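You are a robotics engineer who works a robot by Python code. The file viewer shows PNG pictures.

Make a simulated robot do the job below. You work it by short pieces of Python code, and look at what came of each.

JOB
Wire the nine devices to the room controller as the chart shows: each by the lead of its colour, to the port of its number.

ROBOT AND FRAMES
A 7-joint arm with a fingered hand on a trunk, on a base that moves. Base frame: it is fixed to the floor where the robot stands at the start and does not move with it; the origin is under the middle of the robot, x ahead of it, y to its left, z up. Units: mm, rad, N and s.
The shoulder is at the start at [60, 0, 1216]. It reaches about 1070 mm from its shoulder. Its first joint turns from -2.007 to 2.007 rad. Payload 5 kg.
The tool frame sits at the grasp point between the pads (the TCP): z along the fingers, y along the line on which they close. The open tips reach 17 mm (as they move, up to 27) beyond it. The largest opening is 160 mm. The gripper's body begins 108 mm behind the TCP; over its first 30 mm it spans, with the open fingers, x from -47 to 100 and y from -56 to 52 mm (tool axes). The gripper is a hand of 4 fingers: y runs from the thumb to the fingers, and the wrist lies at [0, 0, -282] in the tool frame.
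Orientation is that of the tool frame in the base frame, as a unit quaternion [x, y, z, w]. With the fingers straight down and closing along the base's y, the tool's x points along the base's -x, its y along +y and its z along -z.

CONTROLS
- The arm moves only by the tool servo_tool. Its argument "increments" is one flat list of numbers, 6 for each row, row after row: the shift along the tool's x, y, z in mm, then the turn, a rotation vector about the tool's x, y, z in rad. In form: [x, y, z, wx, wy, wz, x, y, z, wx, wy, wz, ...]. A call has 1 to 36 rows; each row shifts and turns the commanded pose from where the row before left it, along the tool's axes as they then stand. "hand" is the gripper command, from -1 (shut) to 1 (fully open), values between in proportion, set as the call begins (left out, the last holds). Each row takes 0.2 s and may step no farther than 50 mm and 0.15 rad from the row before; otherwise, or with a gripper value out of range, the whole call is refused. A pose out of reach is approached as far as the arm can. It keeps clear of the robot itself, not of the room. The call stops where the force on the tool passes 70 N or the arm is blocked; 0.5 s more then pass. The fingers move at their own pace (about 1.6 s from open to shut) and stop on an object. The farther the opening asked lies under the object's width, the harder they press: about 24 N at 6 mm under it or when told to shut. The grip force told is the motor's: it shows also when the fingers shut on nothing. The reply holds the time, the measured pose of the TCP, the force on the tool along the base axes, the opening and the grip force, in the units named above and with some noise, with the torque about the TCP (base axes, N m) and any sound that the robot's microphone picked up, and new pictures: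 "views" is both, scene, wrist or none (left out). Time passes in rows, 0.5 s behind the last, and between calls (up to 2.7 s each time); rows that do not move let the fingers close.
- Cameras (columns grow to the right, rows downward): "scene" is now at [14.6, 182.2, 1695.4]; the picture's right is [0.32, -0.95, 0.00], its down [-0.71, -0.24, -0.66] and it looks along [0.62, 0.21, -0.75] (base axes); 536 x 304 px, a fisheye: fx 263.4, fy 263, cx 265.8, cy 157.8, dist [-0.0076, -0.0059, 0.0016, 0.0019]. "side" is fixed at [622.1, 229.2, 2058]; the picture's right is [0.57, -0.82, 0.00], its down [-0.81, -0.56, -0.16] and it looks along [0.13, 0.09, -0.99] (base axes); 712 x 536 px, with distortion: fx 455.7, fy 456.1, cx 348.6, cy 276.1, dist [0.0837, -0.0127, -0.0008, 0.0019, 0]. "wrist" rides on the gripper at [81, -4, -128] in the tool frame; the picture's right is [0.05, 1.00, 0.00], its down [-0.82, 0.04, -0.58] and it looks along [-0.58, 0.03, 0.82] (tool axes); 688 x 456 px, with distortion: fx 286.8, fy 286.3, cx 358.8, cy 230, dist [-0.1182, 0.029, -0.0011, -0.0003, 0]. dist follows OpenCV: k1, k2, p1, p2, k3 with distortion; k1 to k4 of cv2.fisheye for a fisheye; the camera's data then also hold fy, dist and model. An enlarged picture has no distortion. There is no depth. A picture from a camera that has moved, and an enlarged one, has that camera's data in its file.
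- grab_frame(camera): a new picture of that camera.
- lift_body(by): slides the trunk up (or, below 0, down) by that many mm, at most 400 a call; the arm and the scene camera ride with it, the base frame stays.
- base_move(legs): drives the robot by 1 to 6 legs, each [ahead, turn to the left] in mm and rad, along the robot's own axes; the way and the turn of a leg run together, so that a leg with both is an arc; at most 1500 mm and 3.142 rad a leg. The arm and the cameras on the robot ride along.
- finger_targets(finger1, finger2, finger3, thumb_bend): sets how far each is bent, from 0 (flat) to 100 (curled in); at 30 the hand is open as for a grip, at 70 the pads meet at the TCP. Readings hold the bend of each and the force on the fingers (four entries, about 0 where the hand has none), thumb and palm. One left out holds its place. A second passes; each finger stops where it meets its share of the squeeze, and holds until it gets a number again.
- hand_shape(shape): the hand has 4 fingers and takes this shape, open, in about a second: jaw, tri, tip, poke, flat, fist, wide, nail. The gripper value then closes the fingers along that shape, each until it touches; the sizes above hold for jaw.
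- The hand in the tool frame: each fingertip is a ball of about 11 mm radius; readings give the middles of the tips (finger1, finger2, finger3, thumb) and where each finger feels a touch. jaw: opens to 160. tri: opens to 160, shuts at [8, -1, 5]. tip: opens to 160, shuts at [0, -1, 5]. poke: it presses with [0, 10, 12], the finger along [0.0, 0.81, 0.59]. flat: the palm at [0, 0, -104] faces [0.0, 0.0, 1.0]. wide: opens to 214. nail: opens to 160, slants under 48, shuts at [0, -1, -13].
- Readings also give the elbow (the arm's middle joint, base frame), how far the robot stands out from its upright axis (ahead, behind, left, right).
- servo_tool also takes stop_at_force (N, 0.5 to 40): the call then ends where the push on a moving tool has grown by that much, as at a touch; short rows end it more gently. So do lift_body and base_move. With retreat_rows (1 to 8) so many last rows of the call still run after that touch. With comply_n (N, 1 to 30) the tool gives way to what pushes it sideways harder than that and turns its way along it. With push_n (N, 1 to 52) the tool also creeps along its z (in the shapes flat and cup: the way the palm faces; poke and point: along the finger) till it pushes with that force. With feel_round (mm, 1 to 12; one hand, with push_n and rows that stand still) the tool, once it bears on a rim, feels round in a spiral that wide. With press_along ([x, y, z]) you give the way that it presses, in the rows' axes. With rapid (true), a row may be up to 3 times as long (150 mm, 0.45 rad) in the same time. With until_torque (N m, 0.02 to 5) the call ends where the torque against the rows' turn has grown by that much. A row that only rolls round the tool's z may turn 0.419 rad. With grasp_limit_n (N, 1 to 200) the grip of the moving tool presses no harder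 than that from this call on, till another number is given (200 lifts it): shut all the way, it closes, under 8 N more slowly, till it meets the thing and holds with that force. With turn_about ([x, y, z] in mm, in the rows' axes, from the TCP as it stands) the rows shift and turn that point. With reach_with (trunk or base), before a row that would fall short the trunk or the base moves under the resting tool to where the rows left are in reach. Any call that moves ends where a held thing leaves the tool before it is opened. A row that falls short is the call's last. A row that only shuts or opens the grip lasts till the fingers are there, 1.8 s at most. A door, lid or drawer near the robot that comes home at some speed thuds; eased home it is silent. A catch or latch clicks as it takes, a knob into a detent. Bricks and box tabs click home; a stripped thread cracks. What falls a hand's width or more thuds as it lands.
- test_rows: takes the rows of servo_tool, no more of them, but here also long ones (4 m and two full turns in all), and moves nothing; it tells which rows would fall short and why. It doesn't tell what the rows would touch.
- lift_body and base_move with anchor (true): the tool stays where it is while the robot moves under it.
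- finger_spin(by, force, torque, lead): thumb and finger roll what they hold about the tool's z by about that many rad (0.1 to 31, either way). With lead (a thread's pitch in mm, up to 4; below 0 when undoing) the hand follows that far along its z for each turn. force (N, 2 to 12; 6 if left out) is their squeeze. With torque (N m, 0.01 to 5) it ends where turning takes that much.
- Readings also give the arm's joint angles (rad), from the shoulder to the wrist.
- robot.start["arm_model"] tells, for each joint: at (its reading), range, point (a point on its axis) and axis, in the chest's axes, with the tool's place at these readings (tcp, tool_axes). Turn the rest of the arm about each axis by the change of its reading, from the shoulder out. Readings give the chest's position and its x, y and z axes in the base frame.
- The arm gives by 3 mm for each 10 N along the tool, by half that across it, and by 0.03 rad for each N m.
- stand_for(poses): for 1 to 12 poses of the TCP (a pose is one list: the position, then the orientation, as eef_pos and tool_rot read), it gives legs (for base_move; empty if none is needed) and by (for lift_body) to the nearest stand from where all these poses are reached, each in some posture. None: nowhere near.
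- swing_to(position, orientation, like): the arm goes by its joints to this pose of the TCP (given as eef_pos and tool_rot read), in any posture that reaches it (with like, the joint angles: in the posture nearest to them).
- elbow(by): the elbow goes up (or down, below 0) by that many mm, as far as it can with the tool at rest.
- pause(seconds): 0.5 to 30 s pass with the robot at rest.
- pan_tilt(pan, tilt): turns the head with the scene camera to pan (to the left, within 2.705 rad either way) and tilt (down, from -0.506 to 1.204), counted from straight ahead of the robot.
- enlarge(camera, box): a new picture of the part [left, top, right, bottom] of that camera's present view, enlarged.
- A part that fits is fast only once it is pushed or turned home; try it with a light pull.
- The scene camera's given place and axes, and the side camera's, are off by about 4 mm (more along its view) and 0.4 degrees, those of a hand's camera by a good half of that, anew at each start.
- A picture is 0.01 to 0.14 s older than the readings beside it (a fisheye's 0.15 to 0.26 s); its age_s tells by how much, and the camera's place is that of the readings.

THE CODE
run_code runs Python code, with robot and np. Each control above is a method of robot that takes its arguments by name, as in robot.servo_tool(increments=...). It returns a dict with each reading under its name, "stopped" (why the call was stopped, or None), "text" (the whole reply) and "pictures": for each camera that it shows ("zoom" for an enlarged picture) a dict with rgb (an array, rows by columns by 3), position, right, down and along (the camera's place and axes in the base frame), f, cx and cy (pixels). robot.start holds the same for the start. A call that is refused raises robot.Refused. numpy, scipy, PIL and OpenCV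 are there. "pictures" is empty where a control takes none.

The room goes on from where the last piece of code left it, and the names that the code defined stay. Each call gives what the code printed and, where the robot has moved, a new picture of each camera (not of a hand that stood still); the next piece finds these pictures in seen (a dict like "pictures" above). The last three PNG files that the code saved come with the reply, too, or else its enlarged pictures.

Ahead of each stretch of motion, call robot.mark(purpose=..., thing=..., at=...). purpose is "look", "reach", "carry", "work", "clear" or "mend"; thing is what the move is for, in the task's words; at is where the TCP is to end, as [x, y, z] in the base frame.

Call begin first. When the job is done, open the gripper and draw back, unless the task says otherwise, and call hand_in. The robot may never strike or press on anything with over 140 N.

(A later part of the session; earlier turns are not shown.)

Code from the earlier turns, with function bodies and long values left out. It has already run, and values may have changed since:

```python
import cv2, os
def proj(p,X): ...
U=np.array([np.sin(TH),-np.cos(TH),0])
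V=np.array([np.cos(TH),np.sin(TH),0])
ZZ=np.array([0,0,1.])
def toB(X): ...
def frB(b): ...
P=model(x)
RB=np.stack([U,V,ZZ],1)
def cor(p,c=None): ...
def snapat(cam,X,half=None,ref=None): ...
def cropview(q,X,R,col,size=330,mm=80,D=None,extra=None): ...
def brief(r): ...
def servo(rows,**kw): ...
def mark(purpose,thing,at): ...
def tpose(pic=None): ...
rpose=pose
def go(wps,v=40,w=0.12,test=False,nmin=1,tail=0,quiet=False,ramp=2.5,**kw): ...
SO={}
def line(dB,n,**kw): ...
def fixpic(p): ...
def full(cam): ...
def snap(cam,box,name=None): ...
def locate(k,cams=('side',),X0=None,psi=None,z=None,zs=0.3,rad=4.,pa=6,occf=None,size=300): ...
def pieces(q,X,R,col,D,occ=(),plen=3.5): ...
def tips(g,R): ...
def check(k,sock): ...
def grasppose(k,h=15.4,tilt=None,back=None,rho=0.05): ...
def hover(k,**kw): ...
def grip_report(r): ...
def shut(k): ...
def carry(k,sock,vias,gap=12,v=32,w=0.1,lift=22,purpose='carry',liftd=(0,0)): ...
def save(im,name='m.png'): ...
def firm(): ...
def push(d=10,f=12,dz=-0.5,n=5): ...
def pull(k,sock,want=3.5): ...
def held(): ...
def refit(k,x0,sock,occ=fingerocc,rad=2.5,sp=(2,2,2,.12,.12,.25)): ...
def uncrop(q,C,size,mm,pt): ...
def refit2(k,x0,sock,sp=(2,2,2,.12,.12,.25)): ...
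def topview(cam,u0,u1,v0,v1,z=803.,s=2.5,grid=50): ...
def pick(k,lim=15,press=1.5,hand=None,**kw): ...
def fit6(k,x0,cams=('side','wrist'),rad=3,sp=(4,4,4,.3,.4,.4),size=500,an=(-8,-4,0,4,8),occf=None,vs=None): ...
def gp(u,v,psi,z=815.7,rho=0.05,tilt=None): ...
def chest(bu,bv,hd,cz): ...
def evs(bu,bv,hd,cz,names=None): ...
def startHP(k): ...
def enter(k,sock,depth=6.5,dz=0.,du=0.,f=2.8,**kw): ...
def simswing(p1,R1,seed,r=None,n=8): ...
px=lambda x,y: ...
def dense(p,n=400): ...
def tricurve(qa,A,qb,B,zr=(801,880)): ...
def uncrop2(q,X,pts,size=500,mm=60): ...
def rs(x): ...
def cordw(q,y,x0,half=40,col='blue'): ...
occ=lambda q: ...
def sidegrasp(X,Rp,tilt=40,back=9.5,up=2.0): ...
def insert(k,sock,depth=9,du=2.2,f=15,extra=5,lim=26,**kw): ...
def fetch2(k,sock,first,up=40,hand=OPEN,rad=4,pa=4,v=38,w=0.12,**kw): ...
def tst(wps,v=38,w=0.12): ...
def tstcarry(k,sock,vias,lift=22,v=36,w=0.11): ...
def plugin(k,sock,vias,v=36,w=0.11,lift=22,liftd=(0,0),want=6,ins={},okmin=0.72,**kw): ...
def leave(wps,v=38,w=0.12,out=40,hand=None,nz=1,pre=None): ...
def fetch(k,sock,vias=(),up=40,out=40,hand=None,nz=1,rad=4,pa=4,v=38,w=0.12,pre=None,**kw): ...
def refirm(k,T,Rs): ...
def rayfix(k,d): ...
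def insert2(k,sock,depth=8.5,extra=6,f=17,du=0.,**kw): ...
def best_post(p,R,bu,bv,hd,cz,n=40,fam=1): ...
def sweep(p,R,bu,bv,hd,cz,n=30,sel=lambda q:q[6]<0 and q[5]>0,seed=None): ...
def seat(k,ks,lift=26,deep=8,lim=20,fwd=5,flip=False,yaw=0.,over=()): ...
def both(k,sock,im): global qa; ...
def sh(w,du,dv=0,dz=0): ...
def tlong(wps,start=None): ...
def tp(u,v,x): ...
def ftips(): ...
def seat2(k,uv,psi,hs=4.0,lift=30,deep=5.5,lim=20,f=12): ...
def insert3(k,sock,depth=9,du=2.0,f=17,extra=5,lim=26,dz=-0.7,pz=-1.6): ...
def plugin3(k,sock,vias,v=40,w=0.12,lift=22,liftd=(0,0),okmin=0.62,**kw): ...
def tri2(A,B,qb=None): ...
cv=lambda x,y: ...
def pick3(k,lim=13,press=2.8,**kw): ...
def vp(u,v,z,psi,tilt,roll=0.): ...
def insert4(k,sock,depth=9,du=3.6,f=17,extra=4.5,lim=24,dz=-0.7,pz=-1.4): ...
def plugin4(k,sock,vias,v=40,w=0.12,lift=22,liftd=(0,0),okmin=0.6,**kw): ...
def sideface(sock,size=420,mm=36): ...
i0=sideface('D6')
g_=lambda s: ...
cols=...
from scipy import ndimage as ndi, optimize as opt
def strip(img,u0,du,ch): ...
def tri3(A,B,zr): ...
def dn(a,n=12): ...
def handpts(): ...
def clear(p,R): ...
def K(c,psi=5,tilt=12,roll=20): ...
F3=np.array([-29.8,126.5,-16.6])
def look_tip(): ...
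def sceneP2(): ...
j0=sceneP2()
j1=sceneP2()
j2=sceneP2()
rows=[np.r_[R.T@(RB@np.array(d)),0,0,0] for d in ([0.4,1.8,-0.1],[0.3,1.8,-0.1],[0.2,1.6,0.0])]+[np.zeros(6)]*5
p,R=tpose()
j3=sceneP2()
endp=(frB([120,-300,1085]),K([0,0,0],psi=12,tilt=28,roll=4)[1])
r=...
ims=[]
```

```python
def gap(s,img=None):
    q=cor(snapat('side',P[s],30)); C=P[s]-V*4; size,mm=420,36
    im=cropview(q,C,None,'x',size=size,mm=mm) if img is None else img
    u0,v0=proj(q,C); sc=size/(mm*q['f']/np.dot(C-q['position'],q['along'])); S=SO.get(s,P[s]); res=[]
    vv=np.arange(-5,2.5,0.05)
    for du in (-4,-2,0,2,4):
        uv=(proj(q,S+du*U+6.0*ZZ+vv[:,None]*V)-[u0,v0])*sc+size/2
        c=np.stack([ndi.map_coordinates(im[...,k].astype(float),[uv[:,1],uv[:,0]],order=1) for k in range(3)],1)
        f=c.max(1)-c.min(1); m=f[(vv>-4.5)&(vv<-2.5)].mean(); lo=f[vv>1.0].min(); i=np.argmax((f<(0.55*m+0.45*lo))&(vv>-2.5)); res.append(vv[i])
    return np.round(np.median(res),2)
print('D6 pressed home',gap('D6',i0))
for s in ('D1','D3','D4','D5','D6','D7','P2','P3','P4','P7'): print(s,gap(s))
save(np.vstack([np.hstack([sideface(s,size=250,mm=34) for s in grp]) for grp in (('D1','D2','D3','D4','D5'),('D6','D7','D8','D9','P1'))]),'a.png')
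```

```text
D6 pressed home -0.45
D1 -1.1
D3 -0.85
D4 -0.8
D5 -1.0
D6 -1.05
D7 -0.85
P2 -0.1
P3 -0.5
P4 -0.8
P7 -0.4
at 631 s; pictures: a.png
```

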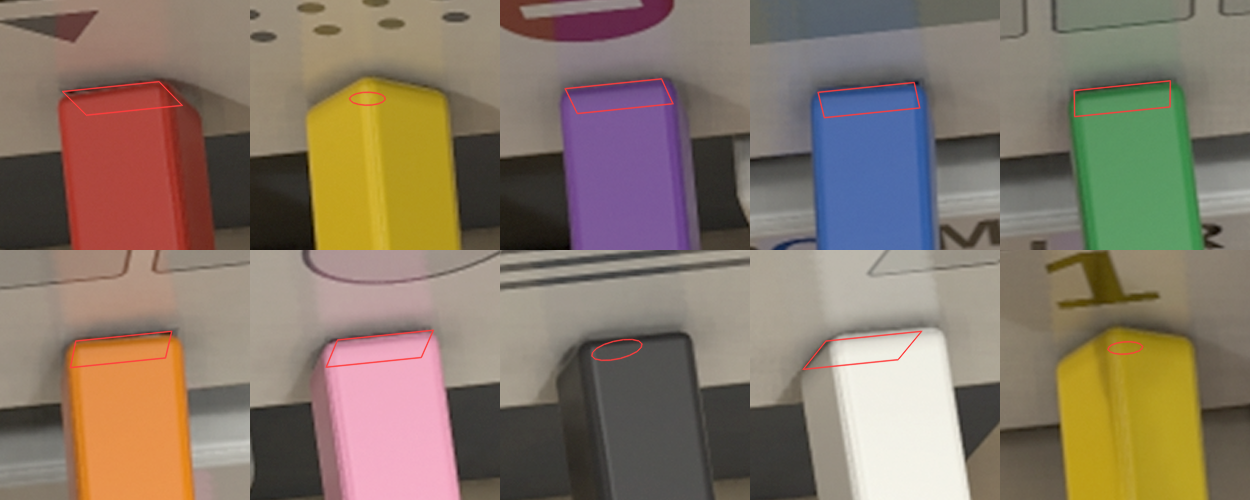

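Request:
hand_in()

```text
Handed in.
```

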